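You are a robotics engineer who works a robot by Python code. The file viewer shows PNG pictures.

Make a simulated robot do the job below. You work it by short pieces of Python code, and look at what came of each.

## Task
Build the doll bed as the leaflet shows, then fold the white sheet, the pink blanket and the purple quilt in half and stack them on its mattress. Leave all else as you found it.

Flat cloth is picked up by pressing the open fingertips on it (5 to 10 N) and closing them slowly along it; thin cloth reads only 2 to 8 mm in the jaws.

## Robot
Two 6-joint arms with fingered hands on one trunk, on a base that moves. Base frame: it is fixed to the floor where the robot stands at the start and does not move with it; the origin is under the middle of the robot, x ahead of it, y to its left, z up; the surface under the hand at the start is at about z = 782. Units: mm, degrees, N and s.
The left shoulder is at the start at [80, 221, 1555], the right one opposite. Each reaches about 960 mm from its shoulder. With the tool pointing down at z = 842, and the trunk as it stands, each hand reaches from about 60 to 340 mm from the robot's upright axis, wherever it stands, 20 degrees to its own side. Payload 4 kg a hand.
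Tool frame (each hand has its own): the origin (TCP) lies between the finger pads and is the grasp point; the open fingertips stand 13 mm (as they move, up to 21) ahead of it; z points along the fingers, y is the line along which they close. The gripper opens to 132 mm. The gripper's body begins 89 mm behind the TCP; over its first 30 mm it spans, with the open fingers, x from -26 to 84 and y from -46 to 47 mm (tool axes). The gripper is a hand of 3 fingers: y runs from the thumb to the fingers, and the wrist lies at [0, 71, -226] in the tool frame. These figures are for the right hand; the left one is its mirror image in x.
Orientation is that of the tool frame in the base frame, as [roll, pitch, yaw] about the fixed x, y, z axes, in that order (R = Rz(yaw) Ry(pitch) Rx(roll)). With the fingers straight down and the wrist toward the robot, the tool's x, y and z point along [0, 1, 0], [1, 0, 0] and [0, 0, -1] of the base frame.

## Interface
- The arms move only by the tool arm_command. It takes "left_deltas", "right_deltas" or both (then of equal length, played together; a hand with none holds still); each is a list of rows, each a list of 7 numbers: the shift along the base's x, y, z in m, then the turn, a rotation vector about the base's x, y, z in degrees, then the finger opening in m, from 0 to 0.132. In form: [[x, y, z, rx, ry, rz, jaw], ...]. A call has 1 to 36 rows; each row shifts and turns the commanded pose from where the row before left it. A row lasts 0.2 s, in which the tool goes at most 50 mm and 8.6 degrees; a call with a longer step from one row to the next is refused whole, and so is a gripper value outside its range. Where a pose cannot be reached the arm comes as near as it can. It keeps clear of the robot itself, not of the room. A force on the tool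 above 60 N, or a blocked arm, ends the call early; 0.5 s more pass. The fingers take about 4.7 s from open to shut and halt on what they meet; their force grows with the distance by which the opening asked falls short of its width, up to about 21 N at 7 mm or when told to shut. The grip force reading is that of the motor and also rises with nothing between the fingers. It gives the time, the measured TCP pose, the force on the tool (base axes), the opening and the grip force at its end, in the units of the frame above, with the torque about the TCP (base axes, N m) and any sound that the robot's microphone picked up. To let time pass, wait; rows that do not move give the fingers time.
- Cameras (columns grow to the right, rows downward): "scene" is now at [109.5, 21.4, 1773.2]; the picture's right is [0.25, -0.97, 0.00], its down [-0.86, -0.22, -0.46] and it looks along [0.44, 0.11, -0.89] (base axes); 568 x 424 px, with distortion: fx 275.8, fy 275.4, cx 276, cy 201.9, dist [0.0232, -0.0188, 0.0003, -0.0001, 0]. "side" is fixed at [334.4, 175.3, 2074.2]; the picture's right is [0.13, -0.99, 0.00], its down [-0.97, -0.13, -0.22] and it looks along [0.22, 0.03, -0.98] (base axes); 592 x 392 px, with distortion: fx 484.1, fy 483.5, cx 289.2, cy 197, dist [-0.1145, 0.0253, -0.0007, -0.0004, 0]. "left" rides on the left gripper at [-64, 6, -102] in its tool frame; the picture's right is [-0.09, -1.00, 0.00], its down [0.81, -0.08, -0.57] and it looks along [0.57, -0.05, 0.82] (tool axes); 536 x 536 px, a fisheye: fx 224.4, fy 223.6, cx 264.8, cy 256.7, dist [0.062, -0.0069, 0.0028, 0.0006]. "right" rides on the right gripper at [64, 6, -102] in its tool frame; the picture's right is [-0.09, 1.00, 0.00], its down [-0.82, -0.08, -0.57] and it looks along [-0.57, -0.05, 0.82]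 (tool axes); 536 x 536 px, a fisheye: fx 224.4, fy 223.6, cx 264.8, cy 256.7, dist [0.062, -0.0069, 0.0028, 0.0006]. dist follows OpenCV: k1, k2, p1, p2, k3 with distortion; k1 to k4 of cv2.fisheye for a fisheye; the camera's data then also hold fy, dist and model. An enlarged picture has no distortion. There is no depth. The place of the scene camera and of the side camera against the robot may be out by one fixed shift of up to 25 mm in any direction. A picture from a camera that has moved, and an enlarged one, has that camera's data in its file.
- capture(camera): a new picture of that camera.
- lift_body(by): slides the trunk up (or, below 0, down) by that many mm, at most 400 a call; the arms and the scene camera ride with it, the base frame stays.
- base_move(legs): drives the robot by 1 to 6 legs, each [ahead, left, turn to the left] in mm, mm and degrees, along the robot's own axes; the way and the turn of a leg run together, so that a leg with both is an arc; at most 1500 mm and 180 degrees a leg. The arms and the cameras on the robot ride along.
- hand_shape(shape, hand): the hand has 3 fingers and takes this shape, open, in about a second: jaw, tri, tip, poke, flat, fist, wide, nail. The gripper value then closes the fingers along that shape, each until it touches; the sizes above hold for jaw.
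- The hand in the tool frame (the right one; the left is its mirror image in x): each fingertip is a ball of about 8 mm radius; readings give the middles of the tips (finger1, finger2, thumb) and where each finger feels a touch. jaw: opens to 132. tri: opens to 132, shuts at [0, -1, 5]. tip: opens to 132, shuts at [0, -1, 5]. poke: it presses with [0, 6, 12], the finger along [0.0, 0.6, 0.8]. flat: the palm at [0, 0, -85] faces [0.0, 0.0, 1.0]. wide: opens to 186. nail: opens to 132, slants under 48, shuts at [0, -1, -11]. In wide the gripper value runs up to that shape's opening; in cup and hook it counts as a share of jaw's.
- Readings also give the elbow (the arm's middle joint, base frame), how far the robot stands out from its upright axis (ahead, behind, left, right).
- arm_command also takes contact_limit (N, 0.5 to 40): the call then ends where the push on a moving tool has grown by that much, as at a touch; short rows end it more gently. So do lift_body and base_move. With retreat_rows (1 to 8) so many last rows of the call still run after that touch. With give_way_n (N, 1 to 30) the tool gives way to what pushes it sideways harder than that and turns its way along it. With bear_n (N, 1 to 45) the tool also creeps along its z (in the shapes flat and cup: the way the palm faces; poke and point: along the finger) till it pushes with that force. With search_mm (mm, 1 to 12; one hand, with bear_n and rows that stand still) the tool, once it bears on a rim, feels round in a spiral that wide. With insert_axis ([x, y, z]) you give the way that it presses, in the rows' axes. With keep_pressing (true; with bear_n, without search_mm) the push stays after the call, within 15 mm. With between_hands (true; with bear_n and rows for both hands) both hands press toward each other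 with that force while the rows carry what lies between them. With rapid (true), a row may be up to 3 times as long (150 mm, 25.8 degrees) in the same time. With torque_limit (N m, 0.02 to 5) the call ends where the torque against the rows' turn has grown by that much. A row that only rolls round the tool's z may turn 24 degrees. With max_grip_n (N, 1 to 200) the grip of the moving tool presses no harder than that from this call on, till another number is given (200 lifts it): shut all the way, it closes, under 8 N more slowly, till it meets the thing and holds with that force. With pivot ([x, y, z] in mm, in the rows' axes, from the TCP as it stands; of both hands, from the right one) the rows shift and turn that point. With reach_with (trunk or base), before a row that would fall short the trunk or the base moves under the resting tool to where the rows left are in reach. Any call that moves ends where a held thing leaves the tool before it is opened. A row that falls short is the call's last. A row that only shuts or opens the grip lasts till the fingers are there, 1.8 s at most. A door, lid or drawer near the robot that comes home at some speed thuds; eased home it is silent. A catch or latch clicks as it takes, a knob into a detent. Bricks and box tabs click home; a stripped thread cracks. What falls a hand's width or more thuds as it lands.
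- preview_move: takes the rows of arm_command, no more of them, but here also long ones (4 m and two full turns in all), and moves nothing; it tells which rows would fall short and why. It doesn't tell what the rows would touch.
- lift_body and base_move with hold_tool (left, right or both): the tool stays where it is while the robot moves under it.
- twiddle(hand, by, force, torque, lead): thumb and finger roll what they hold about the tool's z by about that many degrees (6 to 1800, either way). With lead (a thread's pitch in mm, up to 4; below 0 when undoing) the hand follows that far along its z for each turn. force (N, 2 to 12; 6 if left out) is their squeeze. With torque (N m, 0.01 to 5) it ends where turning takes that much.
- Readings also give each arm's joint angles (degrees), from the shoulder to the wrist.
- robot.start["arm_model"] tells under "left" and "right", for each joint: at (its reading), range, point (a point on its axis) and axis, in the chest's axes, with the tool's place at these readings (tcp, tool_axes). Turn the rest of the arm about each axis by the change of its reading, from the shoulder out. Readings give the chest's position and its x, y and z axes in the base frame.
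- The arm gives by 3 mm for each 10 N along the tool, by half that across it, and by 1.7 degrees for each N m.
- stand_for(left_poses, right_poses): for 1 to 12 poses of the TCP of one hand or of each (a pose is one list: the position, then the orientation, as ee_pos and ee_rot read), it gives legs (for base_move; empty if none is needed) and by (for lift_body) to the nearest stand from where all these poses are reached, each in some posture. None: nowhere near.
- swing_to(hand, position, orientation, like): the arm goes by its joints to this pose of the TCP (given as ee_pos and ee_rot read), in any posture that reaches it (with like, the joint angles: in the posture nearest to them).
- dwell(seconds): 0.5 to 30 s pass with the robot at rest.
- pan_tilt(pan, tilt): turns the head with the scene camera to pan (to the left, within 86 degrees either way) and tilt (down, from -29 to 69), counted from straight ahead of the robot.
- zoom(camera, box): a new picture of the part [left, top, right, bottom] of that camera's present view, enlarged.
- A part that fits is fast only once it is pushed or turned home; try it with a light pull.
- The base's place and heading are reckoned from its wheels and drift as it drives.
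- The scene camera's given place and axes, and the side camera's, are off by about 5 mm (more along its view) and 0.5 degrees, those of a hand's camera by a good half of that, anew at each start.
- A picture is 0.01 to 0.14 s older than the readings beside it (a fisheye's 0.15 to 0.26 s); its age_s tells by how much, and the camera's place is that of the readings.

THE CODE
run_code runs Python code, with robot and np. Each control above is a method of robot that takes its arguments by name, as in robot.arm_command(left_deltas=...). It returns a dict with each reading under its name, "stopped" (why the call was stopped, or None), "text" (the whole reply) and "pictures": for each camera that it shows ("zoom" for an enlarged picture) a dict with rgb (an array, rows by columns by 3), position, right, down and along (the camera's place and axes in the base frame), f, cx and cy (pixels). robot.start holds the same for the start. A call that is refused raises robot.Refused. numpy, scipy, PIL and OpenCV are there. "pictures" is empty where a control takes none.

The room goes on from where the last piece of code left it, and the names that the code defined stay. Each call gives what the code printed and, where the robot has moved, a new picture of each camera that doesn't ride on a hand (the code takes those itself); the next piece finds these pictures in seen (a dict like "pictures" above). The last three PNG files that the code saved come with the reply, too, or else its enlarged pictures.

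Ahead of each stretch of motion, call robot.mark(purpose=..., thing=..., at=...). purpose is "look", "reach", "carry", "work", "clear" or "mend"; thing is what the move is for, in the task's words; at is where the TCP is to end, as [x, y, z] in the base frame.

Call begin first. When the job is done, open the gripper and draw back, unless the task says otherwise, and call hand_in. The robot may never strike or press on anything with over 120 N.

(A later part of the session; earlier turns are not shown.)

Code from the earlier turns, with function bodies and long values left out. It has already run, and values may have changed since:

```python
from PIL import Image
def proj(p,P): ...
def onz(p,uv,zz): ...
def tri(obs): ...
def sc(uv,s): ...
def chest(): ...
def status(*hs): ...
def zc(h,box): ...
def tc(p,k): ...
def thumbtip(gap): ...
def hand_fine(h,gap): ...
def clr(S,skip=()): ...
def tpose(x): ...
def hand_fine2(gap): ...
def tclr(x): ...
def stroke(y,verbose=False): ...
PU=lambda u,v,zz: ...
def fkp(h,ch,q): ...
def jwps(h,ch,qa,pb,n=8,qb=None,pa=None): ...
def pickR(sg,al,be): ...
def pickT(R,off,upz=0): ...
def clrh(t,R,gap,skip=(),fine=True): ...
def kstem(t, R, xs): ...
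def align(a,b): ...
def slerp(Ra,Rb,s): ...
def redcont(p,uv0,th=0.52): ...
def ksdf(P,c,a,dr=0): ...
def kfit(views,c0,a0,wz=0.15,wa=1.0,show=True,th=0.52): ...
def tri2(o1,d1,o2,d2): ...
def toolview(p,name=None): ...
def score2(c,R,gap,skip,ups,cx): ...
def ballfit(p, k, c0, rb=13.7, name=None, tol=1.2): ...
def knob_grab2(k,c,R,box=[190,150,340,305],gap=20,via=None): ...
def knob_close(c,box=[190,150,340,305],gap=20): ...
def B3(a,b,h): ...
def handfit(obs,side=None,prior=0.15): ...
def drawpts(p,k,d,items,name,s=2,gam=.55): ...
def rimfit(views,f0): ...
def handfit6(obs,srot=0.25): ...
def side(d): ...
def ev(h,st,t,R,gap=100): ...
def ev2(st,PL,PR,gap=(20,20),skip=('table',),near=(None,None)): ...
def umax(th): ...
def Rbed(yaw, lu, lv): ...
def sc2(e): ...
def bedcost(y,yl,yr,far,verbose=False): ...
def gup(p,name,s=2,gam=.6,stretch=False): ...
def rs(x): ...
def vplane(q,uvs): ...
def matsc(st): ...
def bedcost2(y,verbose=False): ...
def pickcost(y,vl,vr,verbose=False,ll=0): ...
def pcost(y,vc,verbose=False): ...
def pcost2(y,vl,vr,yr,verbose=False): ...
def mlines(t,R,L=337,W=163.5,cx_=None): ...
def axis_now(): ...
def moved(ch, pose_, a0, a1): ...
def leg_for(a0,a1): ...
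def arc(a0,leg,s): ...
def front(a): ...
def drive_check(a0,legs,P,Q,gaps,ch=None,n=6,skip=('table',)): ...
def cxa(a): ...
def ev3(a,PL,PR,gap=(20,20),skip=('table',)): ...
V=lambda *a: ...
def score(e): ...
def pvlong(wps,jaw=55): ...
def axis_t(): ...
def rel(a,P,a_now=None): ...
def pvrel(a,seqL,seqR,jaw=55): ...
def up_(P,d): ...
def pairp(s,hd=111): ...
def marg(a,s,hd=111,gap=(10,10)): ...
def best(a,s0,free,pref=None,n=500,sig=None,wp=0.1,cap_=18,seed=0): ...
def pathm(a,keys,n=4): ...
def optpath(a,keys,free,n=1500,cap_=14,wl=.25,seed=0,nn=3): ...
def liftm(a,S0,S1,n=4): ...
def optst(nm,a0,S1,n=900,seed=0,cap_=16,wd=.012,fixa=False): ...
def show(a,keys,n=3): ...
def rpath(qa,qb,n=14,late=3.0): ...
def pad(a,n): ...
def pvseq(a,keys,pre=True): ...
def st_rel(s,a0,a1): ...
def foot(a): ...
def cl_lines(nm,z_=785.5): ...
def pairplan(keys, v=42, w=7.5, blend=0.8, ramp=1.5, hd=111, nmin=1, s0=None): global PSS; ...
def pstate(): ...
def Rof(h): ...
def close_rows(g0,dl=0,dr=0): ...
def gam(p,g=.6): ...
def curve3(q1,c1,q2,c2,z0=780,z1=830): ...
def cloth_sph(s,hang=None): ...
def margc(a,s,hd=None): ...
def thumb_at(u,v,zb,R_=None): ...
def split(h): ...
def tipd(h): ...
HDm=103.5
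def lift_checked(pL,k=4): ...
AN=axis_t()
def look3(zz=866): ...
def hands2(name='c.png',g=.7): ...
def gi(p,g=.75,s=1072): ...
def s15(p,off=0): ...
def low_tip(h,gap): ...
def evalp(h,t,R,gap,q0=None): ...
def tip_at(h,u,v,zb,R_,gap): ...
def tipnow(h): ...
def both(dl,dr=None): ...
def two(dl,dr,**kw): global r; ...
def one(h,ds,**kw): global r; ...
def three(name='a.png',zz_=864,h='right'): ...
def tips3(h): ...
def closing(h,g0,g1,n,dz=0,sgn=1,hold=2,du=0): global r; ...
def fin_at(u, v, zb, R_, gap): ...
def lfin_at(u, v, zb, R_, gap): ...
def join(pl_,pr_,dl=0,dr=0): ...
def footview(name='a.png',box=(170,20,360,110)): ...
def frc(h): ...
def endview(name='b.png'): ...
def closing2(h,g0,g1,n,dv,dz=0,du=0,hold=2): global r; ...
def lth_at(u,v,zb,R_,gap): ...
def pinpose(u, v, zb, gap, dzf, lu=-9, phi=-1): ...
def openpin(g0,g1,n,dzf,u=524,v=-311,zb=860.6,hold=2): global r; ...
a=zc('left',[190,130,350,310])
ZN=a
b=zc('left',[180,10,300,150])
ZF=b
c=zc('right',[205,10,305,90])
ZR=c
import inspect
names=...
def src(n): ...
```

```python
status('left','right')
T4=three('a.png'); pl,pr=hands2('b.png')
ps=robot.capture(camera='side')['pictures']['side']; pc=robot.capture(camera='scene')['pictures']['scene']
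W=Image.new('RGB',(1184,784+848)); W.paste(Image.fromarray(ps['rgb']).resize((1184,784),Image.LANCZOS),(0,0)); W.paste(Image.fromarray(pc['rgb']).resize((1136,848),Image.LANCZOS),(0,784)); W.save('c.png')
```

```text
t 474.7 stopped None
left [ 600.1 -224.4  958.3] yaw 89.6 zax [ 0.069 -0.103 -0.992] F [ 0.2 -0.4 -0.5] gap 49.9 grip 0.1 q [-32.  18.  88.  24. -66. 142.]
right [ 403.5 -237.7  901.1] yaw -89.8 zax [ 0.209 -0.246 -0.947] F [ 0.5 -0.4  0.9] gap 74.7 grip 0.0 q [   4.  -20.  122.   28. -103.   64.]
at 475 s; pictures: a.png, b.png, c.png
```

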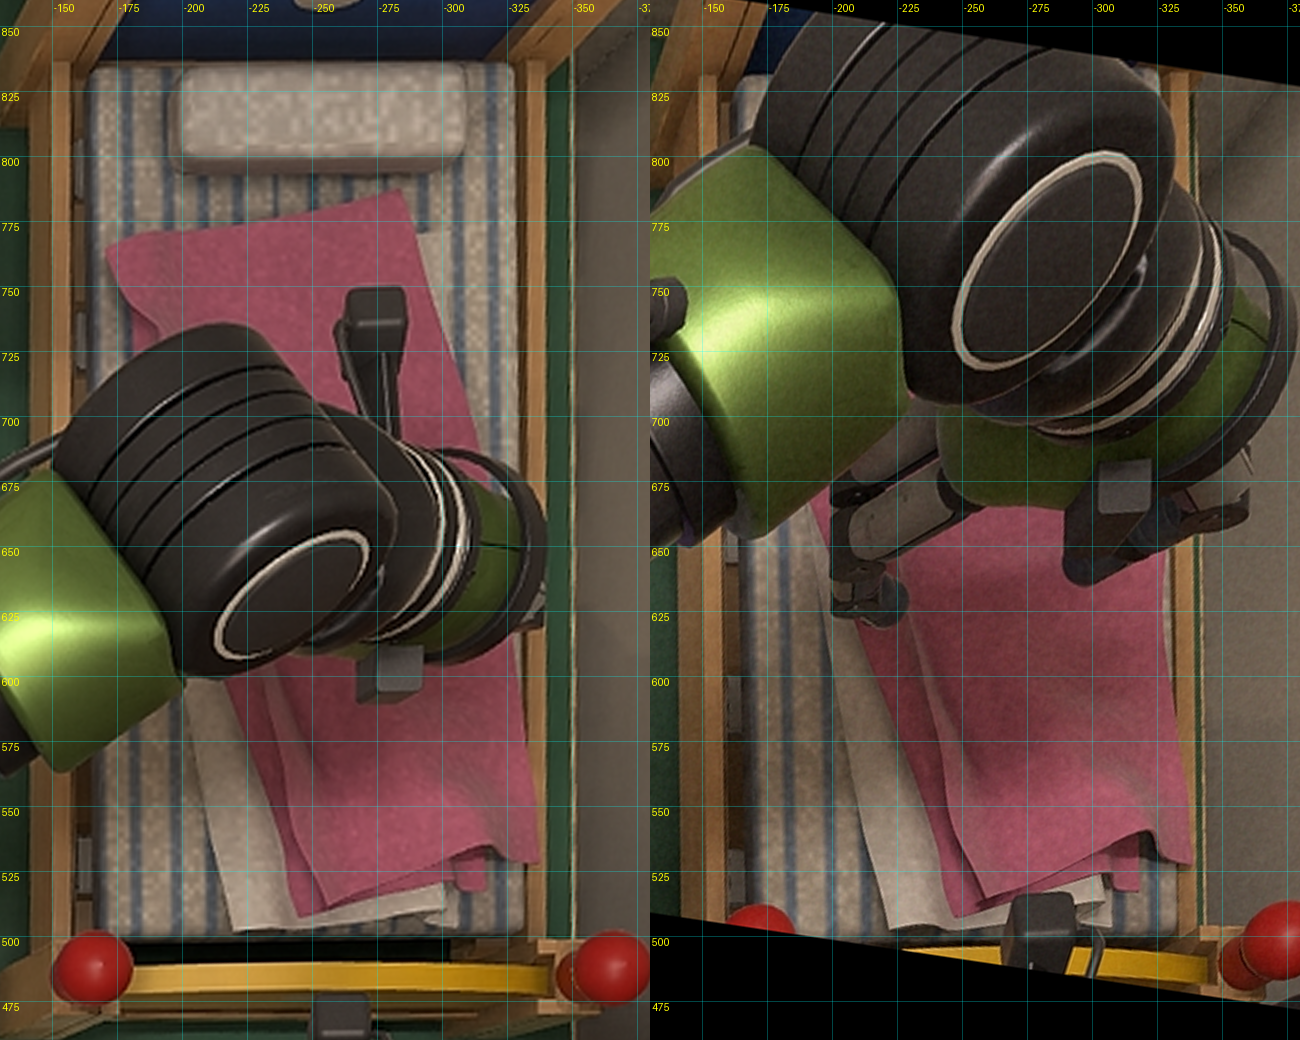

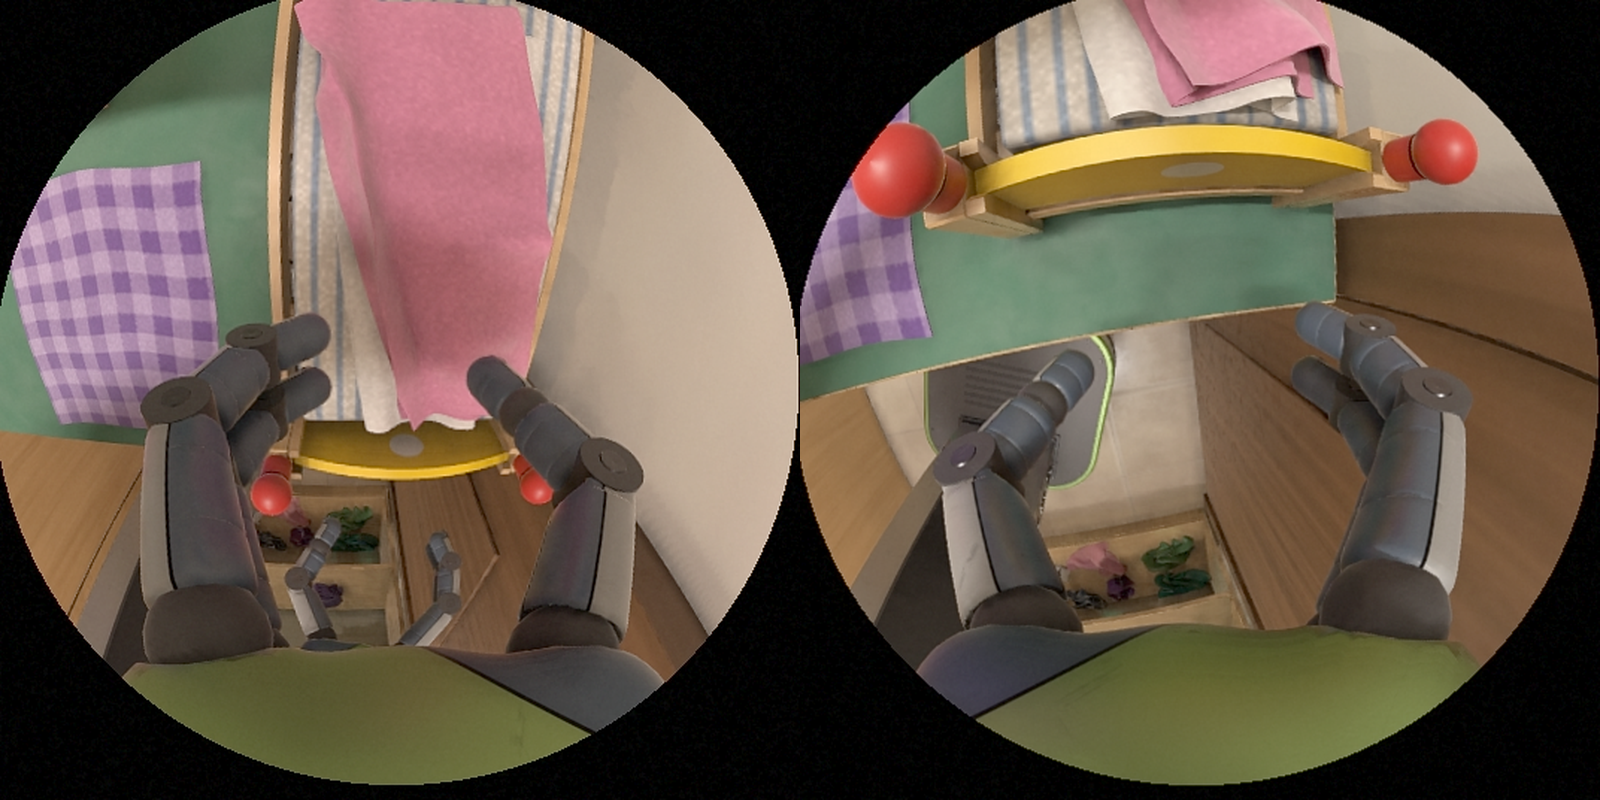

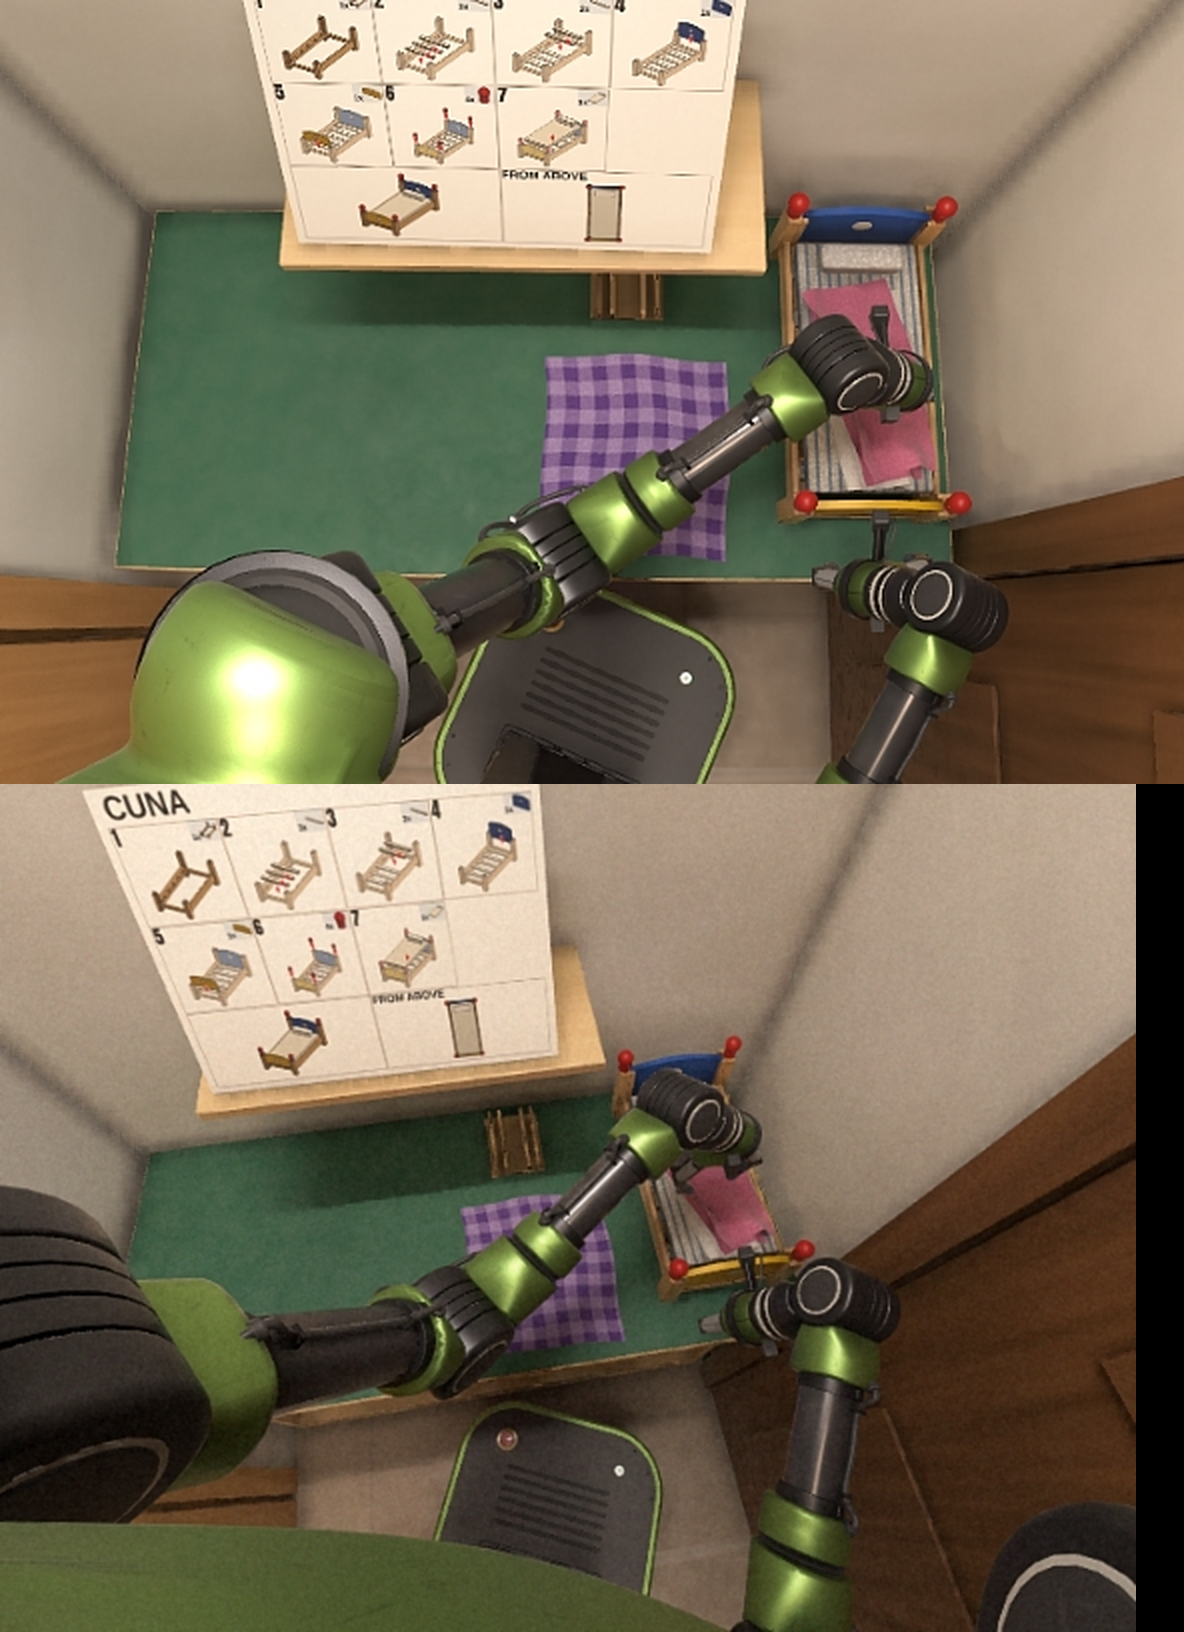

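```python
gi(ZN,.9).save('a.png'); gi(ZF,.9).save('b.png'); gi(ZR,.9).save('c.png')
print(ZN['position'],ZF['position'],ZR['position'])
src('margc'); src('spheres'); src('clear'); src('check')
```

```text
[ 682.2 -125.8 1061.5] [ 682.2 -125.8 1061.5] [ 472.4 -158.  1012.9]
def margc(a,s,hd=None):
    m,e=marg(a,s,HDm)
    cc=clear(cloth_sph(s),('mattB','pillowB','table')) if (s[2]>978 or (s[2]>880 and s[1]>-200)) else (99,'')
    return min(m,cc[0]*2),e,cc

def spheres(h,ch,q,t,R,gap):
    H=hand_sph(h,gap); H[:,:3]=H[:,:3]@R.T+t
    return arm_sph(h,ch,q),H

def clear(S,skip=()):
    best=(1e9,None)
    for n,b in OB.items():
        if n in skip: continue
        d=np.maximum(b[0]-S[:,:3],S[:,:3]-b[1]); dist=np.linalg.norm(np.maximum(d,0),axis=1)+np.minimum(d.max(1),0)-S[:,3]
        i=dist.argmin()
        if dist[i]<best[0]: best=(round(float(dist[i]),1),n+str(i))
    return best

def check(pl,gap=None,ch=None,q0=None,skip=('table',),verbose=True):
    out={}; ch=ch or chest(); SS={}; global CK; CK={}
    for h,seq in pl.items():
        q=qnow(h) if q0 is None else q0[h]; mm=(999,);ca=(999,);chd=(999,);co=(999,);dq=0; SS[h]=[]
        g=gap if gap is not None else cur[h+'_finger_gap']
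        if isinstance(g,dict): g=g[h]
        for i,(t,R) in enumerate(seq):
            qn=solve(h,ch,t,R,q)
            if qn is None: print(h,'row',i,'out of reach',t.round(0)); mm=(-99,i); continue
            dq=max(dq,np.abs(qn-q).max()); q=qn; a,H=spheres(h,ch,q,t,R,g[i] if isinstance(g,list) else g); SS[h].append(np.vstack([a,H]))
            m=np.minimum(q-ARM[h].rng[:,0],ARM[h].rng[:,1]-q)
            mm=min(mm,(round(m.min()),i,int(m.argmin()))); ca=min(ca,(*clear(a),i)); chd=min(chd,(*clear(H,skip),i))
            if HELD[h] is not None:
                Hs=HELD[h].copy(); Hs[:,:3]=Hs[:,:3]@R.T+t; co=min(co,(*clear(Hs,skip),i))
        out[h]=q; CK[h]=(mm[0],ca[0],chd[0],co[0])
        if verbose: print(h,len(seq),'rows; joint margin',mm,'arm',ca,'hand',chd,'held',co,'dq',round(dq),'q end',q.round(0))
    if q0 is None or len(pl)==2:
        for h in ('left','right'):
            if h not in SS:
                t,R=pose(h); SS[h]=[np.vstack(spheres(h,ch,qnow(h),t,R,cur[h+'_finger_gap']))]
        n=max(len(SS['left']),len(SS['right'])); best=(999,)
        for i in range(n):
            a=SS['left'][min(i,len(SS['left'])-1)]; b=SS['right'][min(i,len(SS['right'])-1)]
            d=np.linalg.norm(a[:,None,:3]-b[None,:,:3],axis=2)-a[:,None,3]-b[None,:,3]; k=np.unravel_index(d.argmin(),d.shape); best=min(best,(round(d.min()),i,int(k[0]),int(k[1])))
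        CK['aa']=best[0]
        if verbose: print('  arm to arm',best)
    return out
at 475 s; pictures: a.png, b.png, c.png
```

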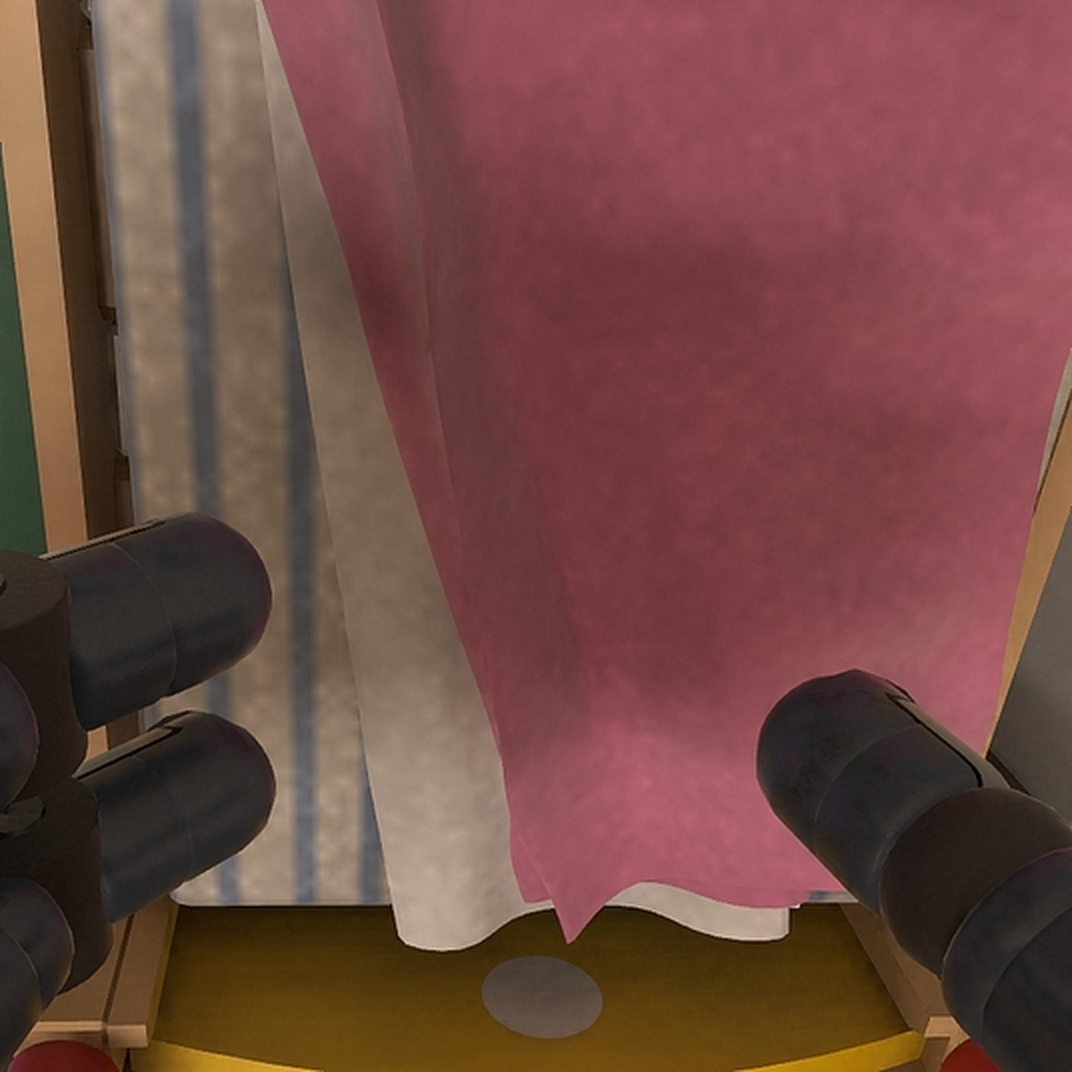

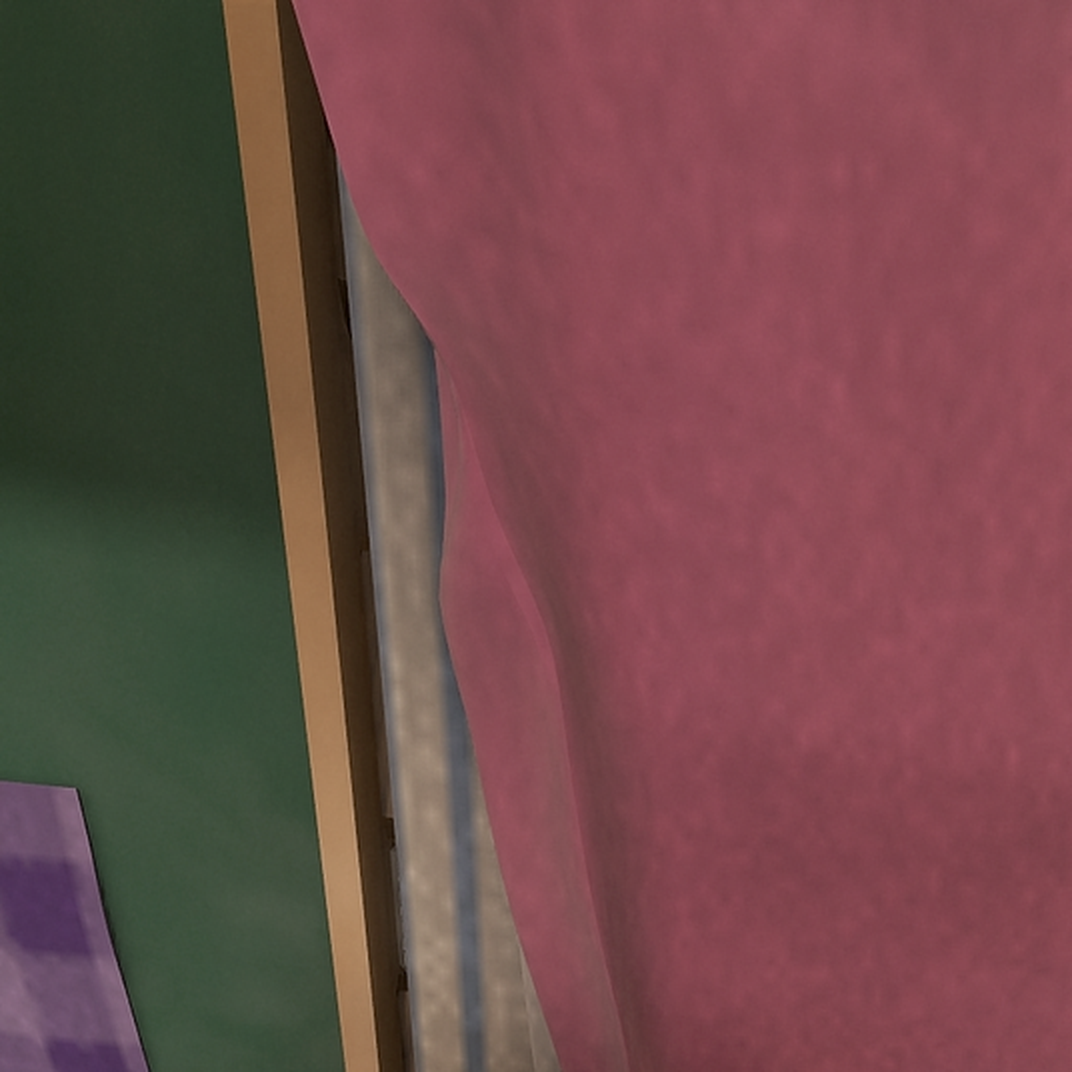

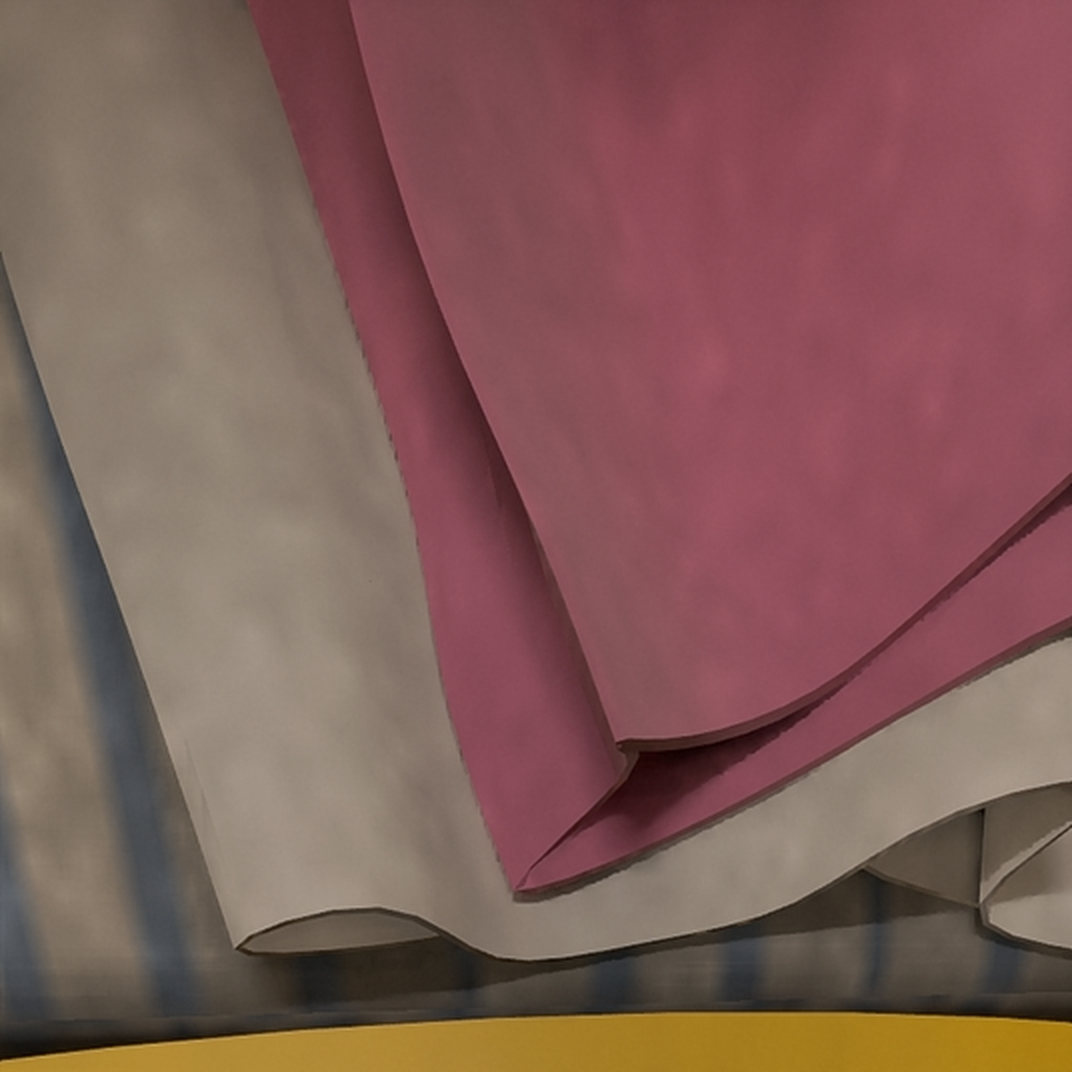

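```python
qN=tc(ZN,'L'); qF=tc(ZF,'L'); qR=tc(ZR,'R'); qS=tc(T4[0],'S'); qC=tc(T4[1],'C')
print(qN['position'],qR['position'],qS['position'],qC['position'])
crN=[(378,0),(400,100),(415,200),(430,330),(445,450),(470,610),(495,740),(520,835),(570,942)]
crR=[(350,0),(375,110),(410,220),(455,340),(500,440),(560,590),(618,742)]
foN=[(260,0),(305,140),(350,270),(410,470),(480,690),(505,800),(525,900)]
foR=[(248,0),(315,200),(380,400),(415,530),(440,670),(470,780),(515,890)]
print('crest'); curve3(qN,crN,qR,crR,855,900)
print('fold'); curve3(qN,foN,qR,foR,855,900)
print(tri([(qN,sc((570,942),2)),(qR,sc((618,742),2))]),tri([(qN,sc((525,902),2)),(qR,sc((515,892),2))]))
for zz in (864,874,884):
    print(zz,[onz(qN,sc(p,2),zz).round(0)[:2].tolist() for p in crN])
gi(T4[0],.9,1400).save('a.png'); gi(pl,.8,2144).crop((600,0,1700,1200)).save('b.png')
```

```text
[ 660.23233412 -204.43744892 1063.10606369] [ 445.05626656 -215.3299056  1013.36889602] [ 347.33047282  118.65712201 2073.14431396] [ 242.30178325   57.22719424 1689.49025113]
crest
(350, 0) [ 544.6 -236.3  885.5] 0.6
(375, 110) [ 541.2 -237.4  884. ] 0.2
(410, 220) [ 536.8 -239.1  883.5] 0.8
(455, 340) [ 531.7 -241.6  883. ] 0.2
(500, 440) [ 526.9 -244.2  883. ] 0.6
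(560, 590) [ 518.9 -247.8  883.5] 0.7
(618, 742) [ 511.5 -252.1  881.5] 2.2
fold
(248, 0) [ 556.4 -231.5  869.5] 0.4
(315, 200) [ 546.4 -234.4  870.5] 0.3
(380, 400) [ 535.7 -237.5  871.5] 0.4
(415, 530) [ 529.3 -239.3  870.5] 0.3
(440, 670) [ 523.2 -240.8  866.5] 0.2
(470, 780) [ 516.5 -242.5  866. ] 0.5
(515, 890) [ 509.5 -245.9  865. ] 3.4
(array([ 511.58014099, -251.75283722,  881.20254572]), [0.4, 0.4]) (array([ 509.1885919 , -245.12842792,  865.18138492]), [0.7, 0.7])
864 [[666.0, -207.0], [654.0, -211.0], [641.0, -214.0], [623.0, -217.0], [604.0, -221.0], [575.0, -228.0], [548.0, -235.0], [526.0, -242.0], [498.0, -256.0]]
874 [[666.0, -207.0], [654.0, -211.0], [642.0, -213.0], [624.0, -217.0], [606.0, -220.0], [579.0, -226.0], [553.0, -233.0], [532.0, -240.0], [506.0, -253.0]]
884 [[666.0, -207.0], [655.0, -210.0], [643.0, -213.0], [626.0, -216.0], [609.0, -219.0], [583.0, -225.0], [559.0, -232.0], [539.0, -238.0], [514.0, -251.0]]
at 475 s; pictures: a.png, b.png
```

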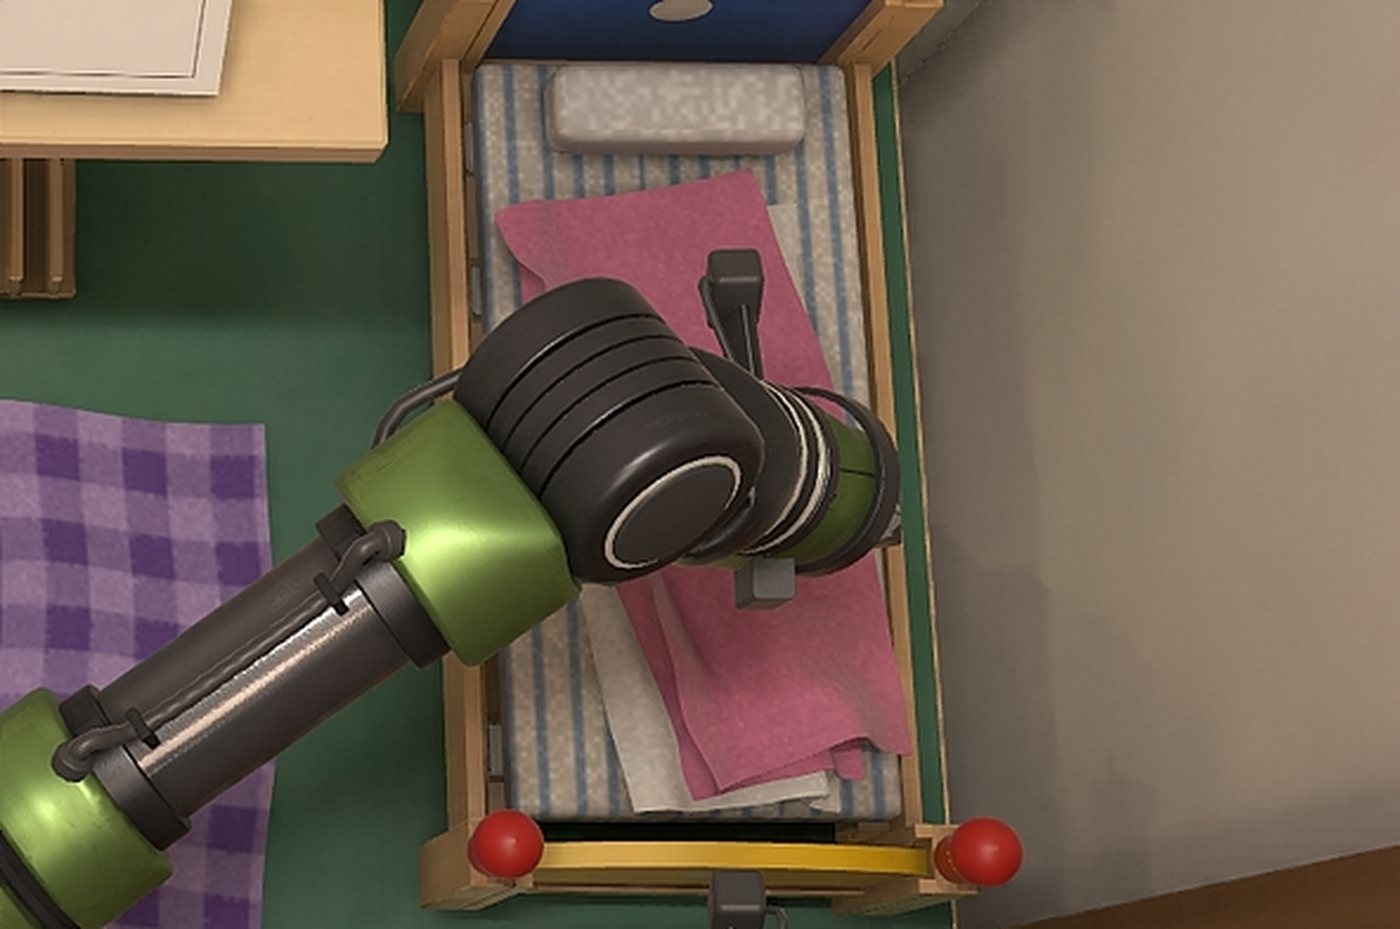

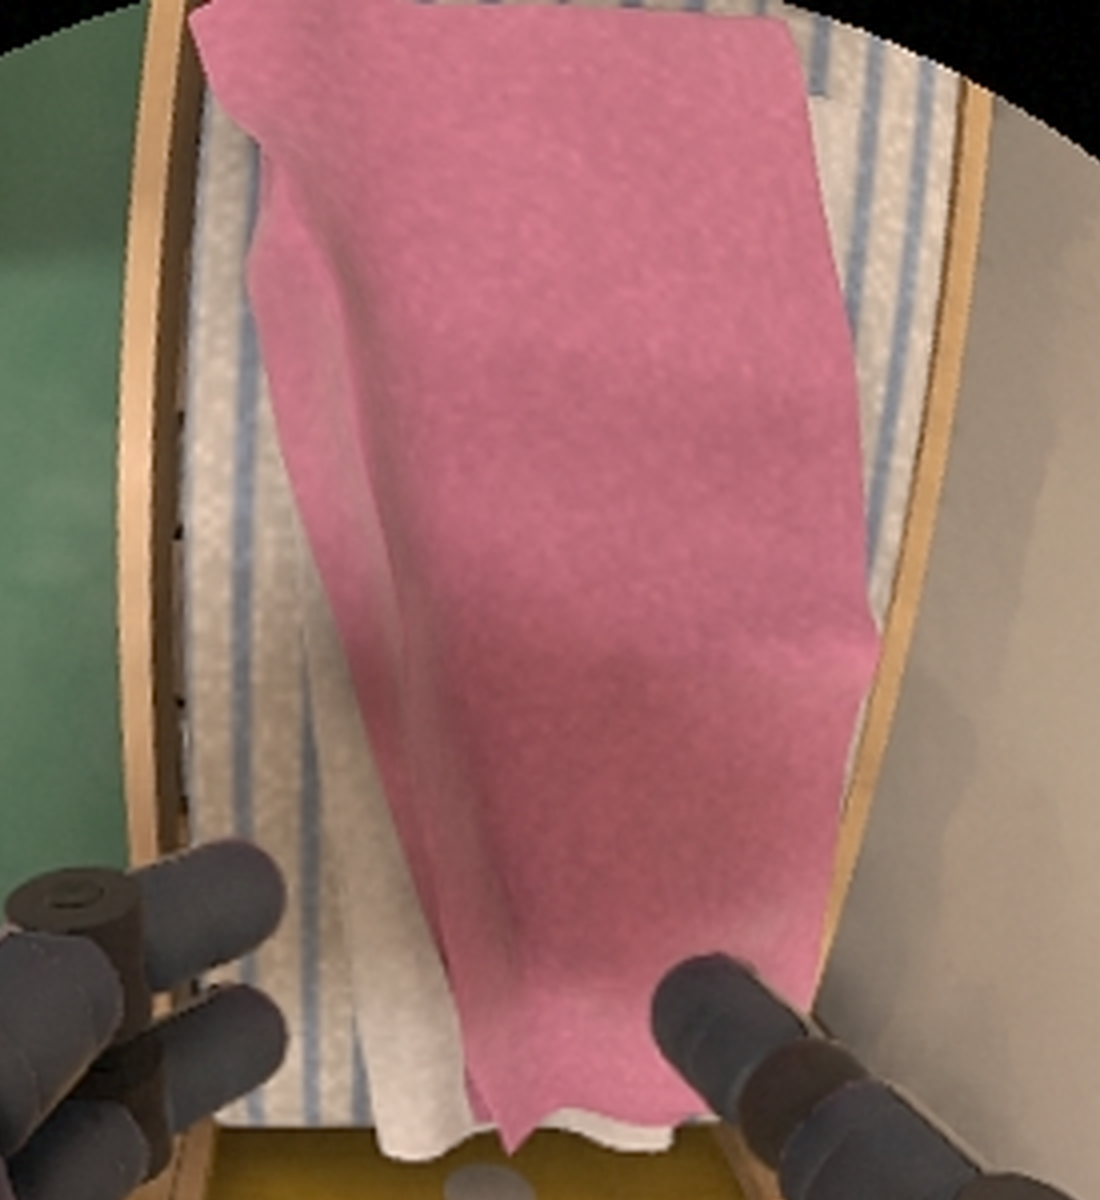

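```python
qL=tc(pl,'L'); sS=1400/T4[0]['rgb'].shape[1]
def L4(x,y): return sc((600+x,y),4)
print('lobe tip',tri([(qL,L4(190,17)),(qS,sc((497,213),sS))]))
print('far top corner',tri([(qL,L4(786,20)),(qS,sc((751,170),sS))]))
lobeL=[(190,17),(205,60),(222,105),(260,140),(290,190),(330,270),(355,350),(372,470)]
D=np.vstack([np.linspace(a,b,30) for a,b in zip(np.array(lobeL[:-1],float),np.array(lobeL[1:],float))]); D=np.array([L4(*d) for d in D])
for p in [(497,213),(503,235),(512,255),(528,264),(545,282)]:
    b_=min(((np.linalg.norm(D-proj(qL,onz(qS,sc(p,sS),zz)),axis=1).min(),zz) for zz in np.arange(860,905,.5))); print(p,onz(qS,sc(p,sS),b_[1]).round(1),round(b_[0],2))
for zz in (866,880,892): print(zz,[onz(qL,L4(*p),zz).round(0)[:2].tolist() for p in lobeL])
print('fold',[onz(qL,L4(*p),865).round(0)[:2].tolist() for p in [(260,150),(255,220),(248,270),(275,400),(310,540)]])
print('slope base',[onz(qL,L4(*p),865).round(0)[:2].tolist() for p in [(350,30),(375,130),(390,260),(410,360),(440,480)]])
print('top edge',[onz(qL,L4(*p),864).round(0)[:2].tolist() for p in [(786,20),(815,180),(852,370),(875,620),(845,820)]])
ch=chest()
for lu in (15,20,25,30):
  for lv in (0,10,20):
    print('L',lu,lv,evalp('left',V(740,-200,877),Rbed(108,lu,lv),36))
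for lu in (0,6,12):
  for lv in (0,6,12):
    print('R',lu,lv,evalp('right',V(560,-245,877),Rbed(-74,lu,lv),40))
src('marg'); print(AN,HDm)
```

```text
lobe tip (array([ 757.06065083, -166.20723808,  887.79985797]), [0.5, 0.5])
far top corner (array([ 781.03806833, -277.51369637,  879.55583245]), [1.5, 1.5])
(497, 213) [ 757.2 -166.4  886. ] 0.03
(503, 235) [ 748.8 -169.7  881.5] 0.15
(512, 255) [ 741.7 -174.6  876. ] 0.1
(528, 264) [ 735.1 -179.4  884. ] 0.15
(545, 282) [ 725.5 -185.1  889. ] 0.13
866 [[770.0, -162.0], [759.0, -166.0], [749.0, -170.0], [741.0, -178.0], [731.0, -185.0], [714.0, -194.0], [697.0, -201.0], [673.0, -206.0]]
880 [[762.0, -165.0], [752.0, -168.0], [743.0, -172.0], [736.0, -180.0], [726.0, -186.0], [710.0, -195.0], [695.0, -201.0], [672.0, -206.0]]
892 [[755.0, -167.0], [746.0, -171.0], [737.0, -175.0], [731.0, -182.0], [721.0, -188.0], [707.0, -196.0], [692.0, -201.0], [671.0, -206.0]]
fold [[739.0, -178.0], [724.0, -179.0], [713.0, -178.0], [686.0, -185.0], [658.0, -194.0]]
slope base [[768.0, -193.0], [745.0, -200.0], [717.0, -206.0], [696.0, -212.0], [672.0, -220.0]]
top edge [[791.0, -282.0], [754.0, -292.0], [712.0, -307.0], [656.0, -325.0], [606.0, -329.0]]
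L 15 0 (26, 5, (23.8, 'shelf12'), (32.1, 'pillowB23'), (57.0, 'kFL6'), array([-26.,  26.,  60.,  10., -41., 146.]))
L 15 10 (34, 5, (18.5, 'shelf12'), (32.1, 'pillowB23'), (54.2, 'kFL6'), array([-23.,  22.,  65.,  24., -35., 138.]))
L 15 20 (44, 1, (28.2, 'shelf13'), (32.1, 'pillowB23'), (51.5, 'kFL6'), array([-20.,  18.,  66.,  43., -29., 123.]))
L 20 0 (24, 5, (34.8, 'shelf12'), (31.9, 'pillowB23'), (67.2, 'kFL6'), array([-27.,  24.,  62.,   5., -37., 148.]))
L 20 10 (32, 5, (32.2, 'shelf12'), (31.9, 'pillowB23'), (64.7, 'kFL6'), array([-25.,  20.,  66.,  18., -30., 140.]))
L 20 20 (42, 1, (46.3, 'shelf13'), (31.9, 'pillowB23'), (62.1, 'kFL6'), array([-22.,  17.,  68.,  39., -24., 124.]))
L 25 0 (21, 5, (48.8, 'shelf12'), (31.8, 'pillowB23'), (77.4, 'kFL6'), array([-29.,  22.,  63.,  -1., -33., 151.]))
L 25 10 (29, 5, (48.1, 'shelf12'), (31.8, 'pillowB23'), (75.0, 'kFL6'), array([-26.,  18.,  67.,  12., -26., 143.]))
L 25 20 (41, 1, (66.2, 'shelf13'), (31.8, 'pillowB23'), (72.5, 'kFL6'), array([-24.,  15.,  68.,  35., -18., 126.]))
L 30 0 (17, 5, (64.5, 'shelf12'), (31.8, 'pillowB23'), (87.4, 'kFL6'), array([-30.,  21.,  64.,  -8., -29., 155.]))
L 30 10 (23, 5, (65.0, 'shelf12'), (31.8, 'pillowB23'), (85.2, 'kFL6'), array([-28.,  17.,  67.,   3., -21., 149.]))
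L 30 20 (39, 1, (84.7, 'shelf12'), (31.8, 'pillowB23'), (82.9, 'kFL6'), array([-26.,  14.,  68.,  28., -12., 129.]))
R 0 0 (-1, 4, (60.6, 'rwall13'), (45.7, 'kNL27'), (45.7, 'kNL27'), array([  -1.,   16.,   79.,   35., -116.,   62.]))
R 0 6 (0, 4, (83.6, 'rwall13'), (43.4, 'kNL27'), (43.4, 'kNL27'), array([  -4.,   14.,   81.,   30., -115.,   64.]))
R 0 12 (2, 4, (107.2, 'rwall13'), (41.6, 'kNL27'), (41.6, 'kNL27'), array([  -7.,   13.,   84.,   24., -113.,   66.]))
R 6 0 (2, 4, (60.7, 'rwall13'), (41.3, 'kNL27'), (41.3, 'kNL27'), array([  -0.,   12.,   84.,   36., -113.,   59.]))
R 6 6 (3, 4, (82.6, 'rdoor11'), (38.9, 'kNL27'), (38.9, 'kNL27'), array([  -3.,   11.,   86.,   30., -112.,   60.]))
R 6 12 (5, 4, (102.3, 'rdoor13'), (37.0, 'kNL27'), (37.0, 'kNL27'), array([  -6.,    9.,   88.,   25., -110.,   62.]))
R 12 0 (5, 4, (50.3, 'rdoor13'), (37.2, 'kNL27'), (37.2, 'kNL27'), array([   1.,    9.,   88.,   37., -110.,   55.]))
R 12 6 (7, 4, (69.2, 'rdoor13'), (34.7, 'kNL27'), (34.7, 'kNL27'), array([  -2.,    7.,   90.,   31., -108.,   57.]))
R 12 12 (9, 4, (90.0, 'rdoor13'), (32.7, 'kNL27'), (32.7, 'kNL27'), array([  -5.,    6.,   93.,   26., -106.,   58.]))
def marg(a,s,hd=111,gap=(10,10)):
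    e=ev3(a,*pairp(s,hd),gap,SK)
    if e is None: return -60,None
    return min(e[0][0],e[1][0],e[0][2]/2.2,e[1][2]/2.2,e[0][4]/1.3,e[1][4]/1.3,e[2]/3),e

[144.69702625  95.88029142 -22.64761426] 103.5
at 475 s; pictures: none, as the robot has not moved
```

```python
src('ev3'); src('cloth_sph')
import itertools
def crestv(u): return np.interp(u,[511,527,537,545,562,600,654,692,707,725,735,742,757],[-252,-244,-239,-236,-231,-220,-211,-201,-196,-186,-181,-175,-166])
res=[]
for un,uf in ((535,722),(535,732),(542,732)):
    a=V(uf,crestv(uf)-5,872); b=V(un,crestv(un)-1,872); c=(a+b)/2; phi=np.degrees(np.arctan2(a[1]-b[1],a[0]-b[0])); hd=np.linalg.norm(a-b)/2
    for luL,lvL,luR,lvR in itertools.product((8,12,16,20),(0,12),(8,14),(0,10)):
        s=V(*c,phi,luL,lvL,luR,lvR); m,e=marg(AN,s,hd,(36,40))
        if e: res.append((round(m,1),un,uf,round(hd),round(phi),luL,lvL,luR,lvR,e[0][:4],e[1][:6],e[2]))
res.sort(key=lambda x:-x[0])
for x in res[:30]: print(x)
```

```text
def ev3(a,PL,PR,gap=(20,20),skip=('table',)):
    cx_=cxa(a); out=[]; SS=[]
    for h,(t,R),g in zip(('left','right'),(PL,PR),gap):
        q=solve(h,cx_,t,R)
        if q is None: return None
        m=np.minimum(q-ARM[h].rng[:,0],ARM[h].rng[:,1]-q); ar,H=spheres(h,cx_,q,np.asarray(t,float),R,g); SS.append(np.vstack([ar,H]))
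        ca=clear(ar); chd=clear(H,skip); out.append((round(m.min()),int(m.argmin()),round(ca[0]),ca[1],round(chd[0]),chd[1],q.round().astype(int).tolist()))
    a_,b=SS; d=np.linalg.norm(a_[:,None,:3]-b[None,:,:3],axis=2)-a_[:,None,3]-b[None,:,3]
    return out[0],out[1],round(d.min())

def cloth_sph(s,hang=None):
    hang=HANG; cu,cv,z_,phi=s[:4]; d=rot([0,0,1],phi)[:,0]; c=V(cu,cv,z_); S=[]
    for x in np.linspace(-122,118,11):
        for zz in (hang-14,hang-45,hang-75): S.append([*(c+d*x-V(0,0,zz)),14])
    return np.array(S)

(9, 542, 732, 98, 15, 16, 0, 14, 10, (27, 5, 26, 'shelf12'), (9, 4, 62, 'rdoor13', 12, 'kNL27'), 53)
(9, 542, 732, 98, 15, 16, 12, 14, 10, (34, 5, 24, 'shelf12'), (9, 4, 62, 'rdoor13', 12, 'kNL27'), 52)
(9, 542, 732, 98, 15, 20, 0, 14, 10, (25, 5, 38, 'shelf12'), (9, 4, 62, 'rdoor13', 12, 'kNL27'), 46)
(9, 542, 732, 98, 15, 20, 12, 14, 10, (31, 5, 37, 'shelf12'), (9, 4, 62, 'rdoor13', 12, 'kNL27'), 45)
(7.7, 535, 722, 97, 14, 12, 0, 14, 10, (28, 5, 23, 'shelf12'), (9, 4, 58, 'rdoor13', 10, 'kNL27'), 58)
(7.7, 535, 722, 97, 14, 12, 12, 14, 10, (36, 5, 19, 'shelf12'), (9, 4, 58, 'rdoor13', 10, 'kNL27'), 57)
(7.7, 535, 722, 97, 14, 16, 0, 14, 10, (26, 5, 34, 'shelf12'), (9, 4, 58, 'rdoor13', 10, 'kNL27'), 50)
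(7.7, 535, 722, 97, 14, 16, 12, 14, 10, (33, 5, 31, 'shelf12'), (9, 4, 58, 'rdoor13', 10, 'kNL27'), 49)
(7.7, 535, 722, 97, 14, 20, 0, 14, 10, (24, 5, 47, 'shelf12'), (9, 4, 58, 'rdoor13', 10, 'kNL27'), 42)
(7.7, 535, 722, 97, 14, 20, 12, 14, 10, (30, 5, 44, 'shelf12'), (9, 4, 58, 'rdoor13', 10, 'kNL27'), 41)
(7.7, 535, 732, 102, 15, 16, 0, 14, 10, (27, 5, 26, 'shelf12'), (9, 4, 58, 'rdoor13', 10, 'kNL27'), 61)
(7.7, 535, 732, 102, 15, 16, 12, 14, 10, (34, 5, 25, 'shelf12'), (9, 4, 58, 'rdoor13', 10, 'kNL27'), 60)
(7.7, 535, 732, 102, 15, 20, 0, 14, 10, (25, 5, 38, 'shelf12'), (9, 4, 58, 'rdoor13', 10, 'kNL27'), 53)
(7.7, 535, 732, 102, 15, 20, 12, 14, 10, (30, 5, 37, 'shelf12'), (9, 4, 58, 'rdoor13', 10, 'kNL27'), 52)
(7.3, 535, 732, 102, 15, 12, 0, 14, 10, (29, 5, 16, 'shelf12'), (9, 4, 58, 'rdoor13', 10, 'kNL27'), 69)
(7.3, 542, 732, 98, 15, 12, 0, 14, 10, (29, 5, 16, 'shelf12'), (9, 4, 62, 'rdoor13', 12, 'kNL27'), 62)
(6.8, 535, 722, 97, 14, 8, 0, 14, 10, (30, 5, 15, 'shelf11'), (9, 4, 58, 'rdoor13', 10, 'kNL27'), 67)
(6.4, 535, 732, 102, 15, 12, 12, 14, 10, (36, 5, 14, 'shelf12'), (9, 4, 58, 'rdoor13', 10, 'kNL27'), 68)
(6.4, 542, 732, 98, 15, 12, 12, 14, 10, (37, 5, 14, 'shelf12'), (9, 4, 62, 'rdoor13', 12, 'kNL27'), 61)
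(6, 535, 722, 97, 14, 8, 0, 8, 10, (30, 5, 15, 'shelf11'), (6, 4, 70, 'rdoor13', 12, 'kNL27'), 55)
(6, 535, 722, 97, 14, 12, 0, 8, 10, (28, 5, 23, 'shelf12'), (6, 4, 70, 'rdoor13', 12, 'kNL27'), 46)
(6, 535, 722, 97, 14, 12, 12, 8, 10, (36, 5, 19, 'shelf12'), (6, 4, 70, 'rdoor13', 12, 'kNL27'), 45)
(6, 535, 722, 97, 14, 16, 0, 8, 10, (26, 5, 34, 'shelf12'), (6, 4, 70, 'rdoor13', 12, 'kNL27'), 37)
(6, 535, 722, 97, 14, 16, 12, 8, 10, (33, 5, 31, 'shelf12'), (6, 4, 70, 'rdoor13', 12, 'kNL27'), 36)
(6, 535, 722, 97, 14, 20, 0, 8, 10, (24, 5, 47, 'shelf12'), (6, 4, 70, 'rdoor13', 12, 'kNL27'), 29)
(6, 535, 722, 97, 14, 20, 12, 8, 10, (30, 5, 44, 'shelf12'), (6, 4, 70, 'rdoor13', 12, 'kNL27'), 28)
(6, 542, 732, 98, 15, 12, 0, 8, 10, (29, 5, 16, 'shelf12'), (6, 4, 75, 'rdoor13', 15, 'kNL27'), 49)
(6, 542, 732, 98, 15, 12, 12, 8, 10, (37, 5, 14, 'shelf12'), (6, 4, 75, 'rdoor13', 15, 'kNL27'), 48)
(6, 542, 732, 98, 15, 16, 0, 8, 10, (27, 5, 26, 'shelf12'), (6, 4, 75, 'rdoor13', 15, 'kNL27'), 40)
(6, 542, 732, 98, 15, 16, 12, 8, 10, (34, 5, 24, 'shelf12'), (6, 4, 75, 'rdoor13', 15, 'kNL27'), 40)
at 475 s; pictures: none, as the robot has not moved
```

```python
HD=94
for cv_ in (60,120,200,260,330):
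  for z_ in (800,925):
    best=[]
    for cu,phi,luL,lvL,luR,lvR in itertools.product((565,585),(-10,0,10),(8,18),(-15,0,25),(0,10),(-25,0,20)):
        s=V(cu,cv_,z_,phi,luL,lvL,luR,lvR); m,e=marg(AN,s,HD,(10,10))
        if e: best.append((round(m,1),s.tolist(),e[0][:4],e[1][:4],e[2]))
    best.sort(key=lambda x:-x[0]); print(cv_,z_,best[0] if best else None)
```

```text
60 800 (21, [585.0, 60.0, 800.0, -10.0, 8.0, 25.0, 10.0, 0.0], (28, 1, 87, 'shelf13'), (21, 1, 127, 'kNL13'), 71)
60 925 (17, [585.0, 60.0, 925.0, 10.0, 18.0, 0.0, 10.0, -25.0], (17, 1, 49, 'shelf12'), (21, 1, 117, 'kNL13'), 52)
120 800 (24, [585.0, 120.0, 800.0, -10.0, 8.0, 25.0, 0.0, -25.0], (27, 1, 87, 'shelf13'), (24, 1, 73, 'kNL13'), 90)
120 925 (16, [585.0, 120.0, 925.0, 0.0, 18.0, 0.0, 10.0, -25.0], (16, 1, 39, 'shelf12'), (19, 1, 142, 'kNL13'), 52)
200 800 (23, [585.0, 200.0, 800.0, 0.0, 8.0, 25.0, 0.0, -25.0], (23, 4, 93, 'shelf13'), (32, 1, 121, 'kNL11'), 90)
200 925 (16, [565.0, 200.0, 925.0, 10.0, 8.0, 0.0, 0.0, -25.0], (16, 1, 36, 'shelf12'), (29, 1, 148, 'shelf13'), 55)
260 800 (21.7, [585.0, 260.0, 800.0, 0.0, 8.0, 0.0, 10.0, -25.0], (22, 1, 49, 'shelf13'), (32, 1, 138, 'table13'), 65)
260 925 (16, [585.0, 260.0, 925.0, 10.0, 18.0, 25.0, 0.0, -25.0], (16, 1, 71, 'shelf13'), (36, 1, 128, 'shelf13'), 74)
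330 800 (19.0, [585.0, 330.0, 800.0, 10.0, 8.0, 0.0, 10.0, -25.0], (23, 1, 55, 'shelf13'), (41, 1, 138, 'table13'), 57)
330 925 (10, [585.0, 330.0, 925.0, 10.0, 18.0, 25.0, 0.0, -25.0], (10, 4, 82, 'shelf13'), (42, 1, 127, 'shelf13'), 43)
at 475 s; pictures: none, as the robot has not moved
```

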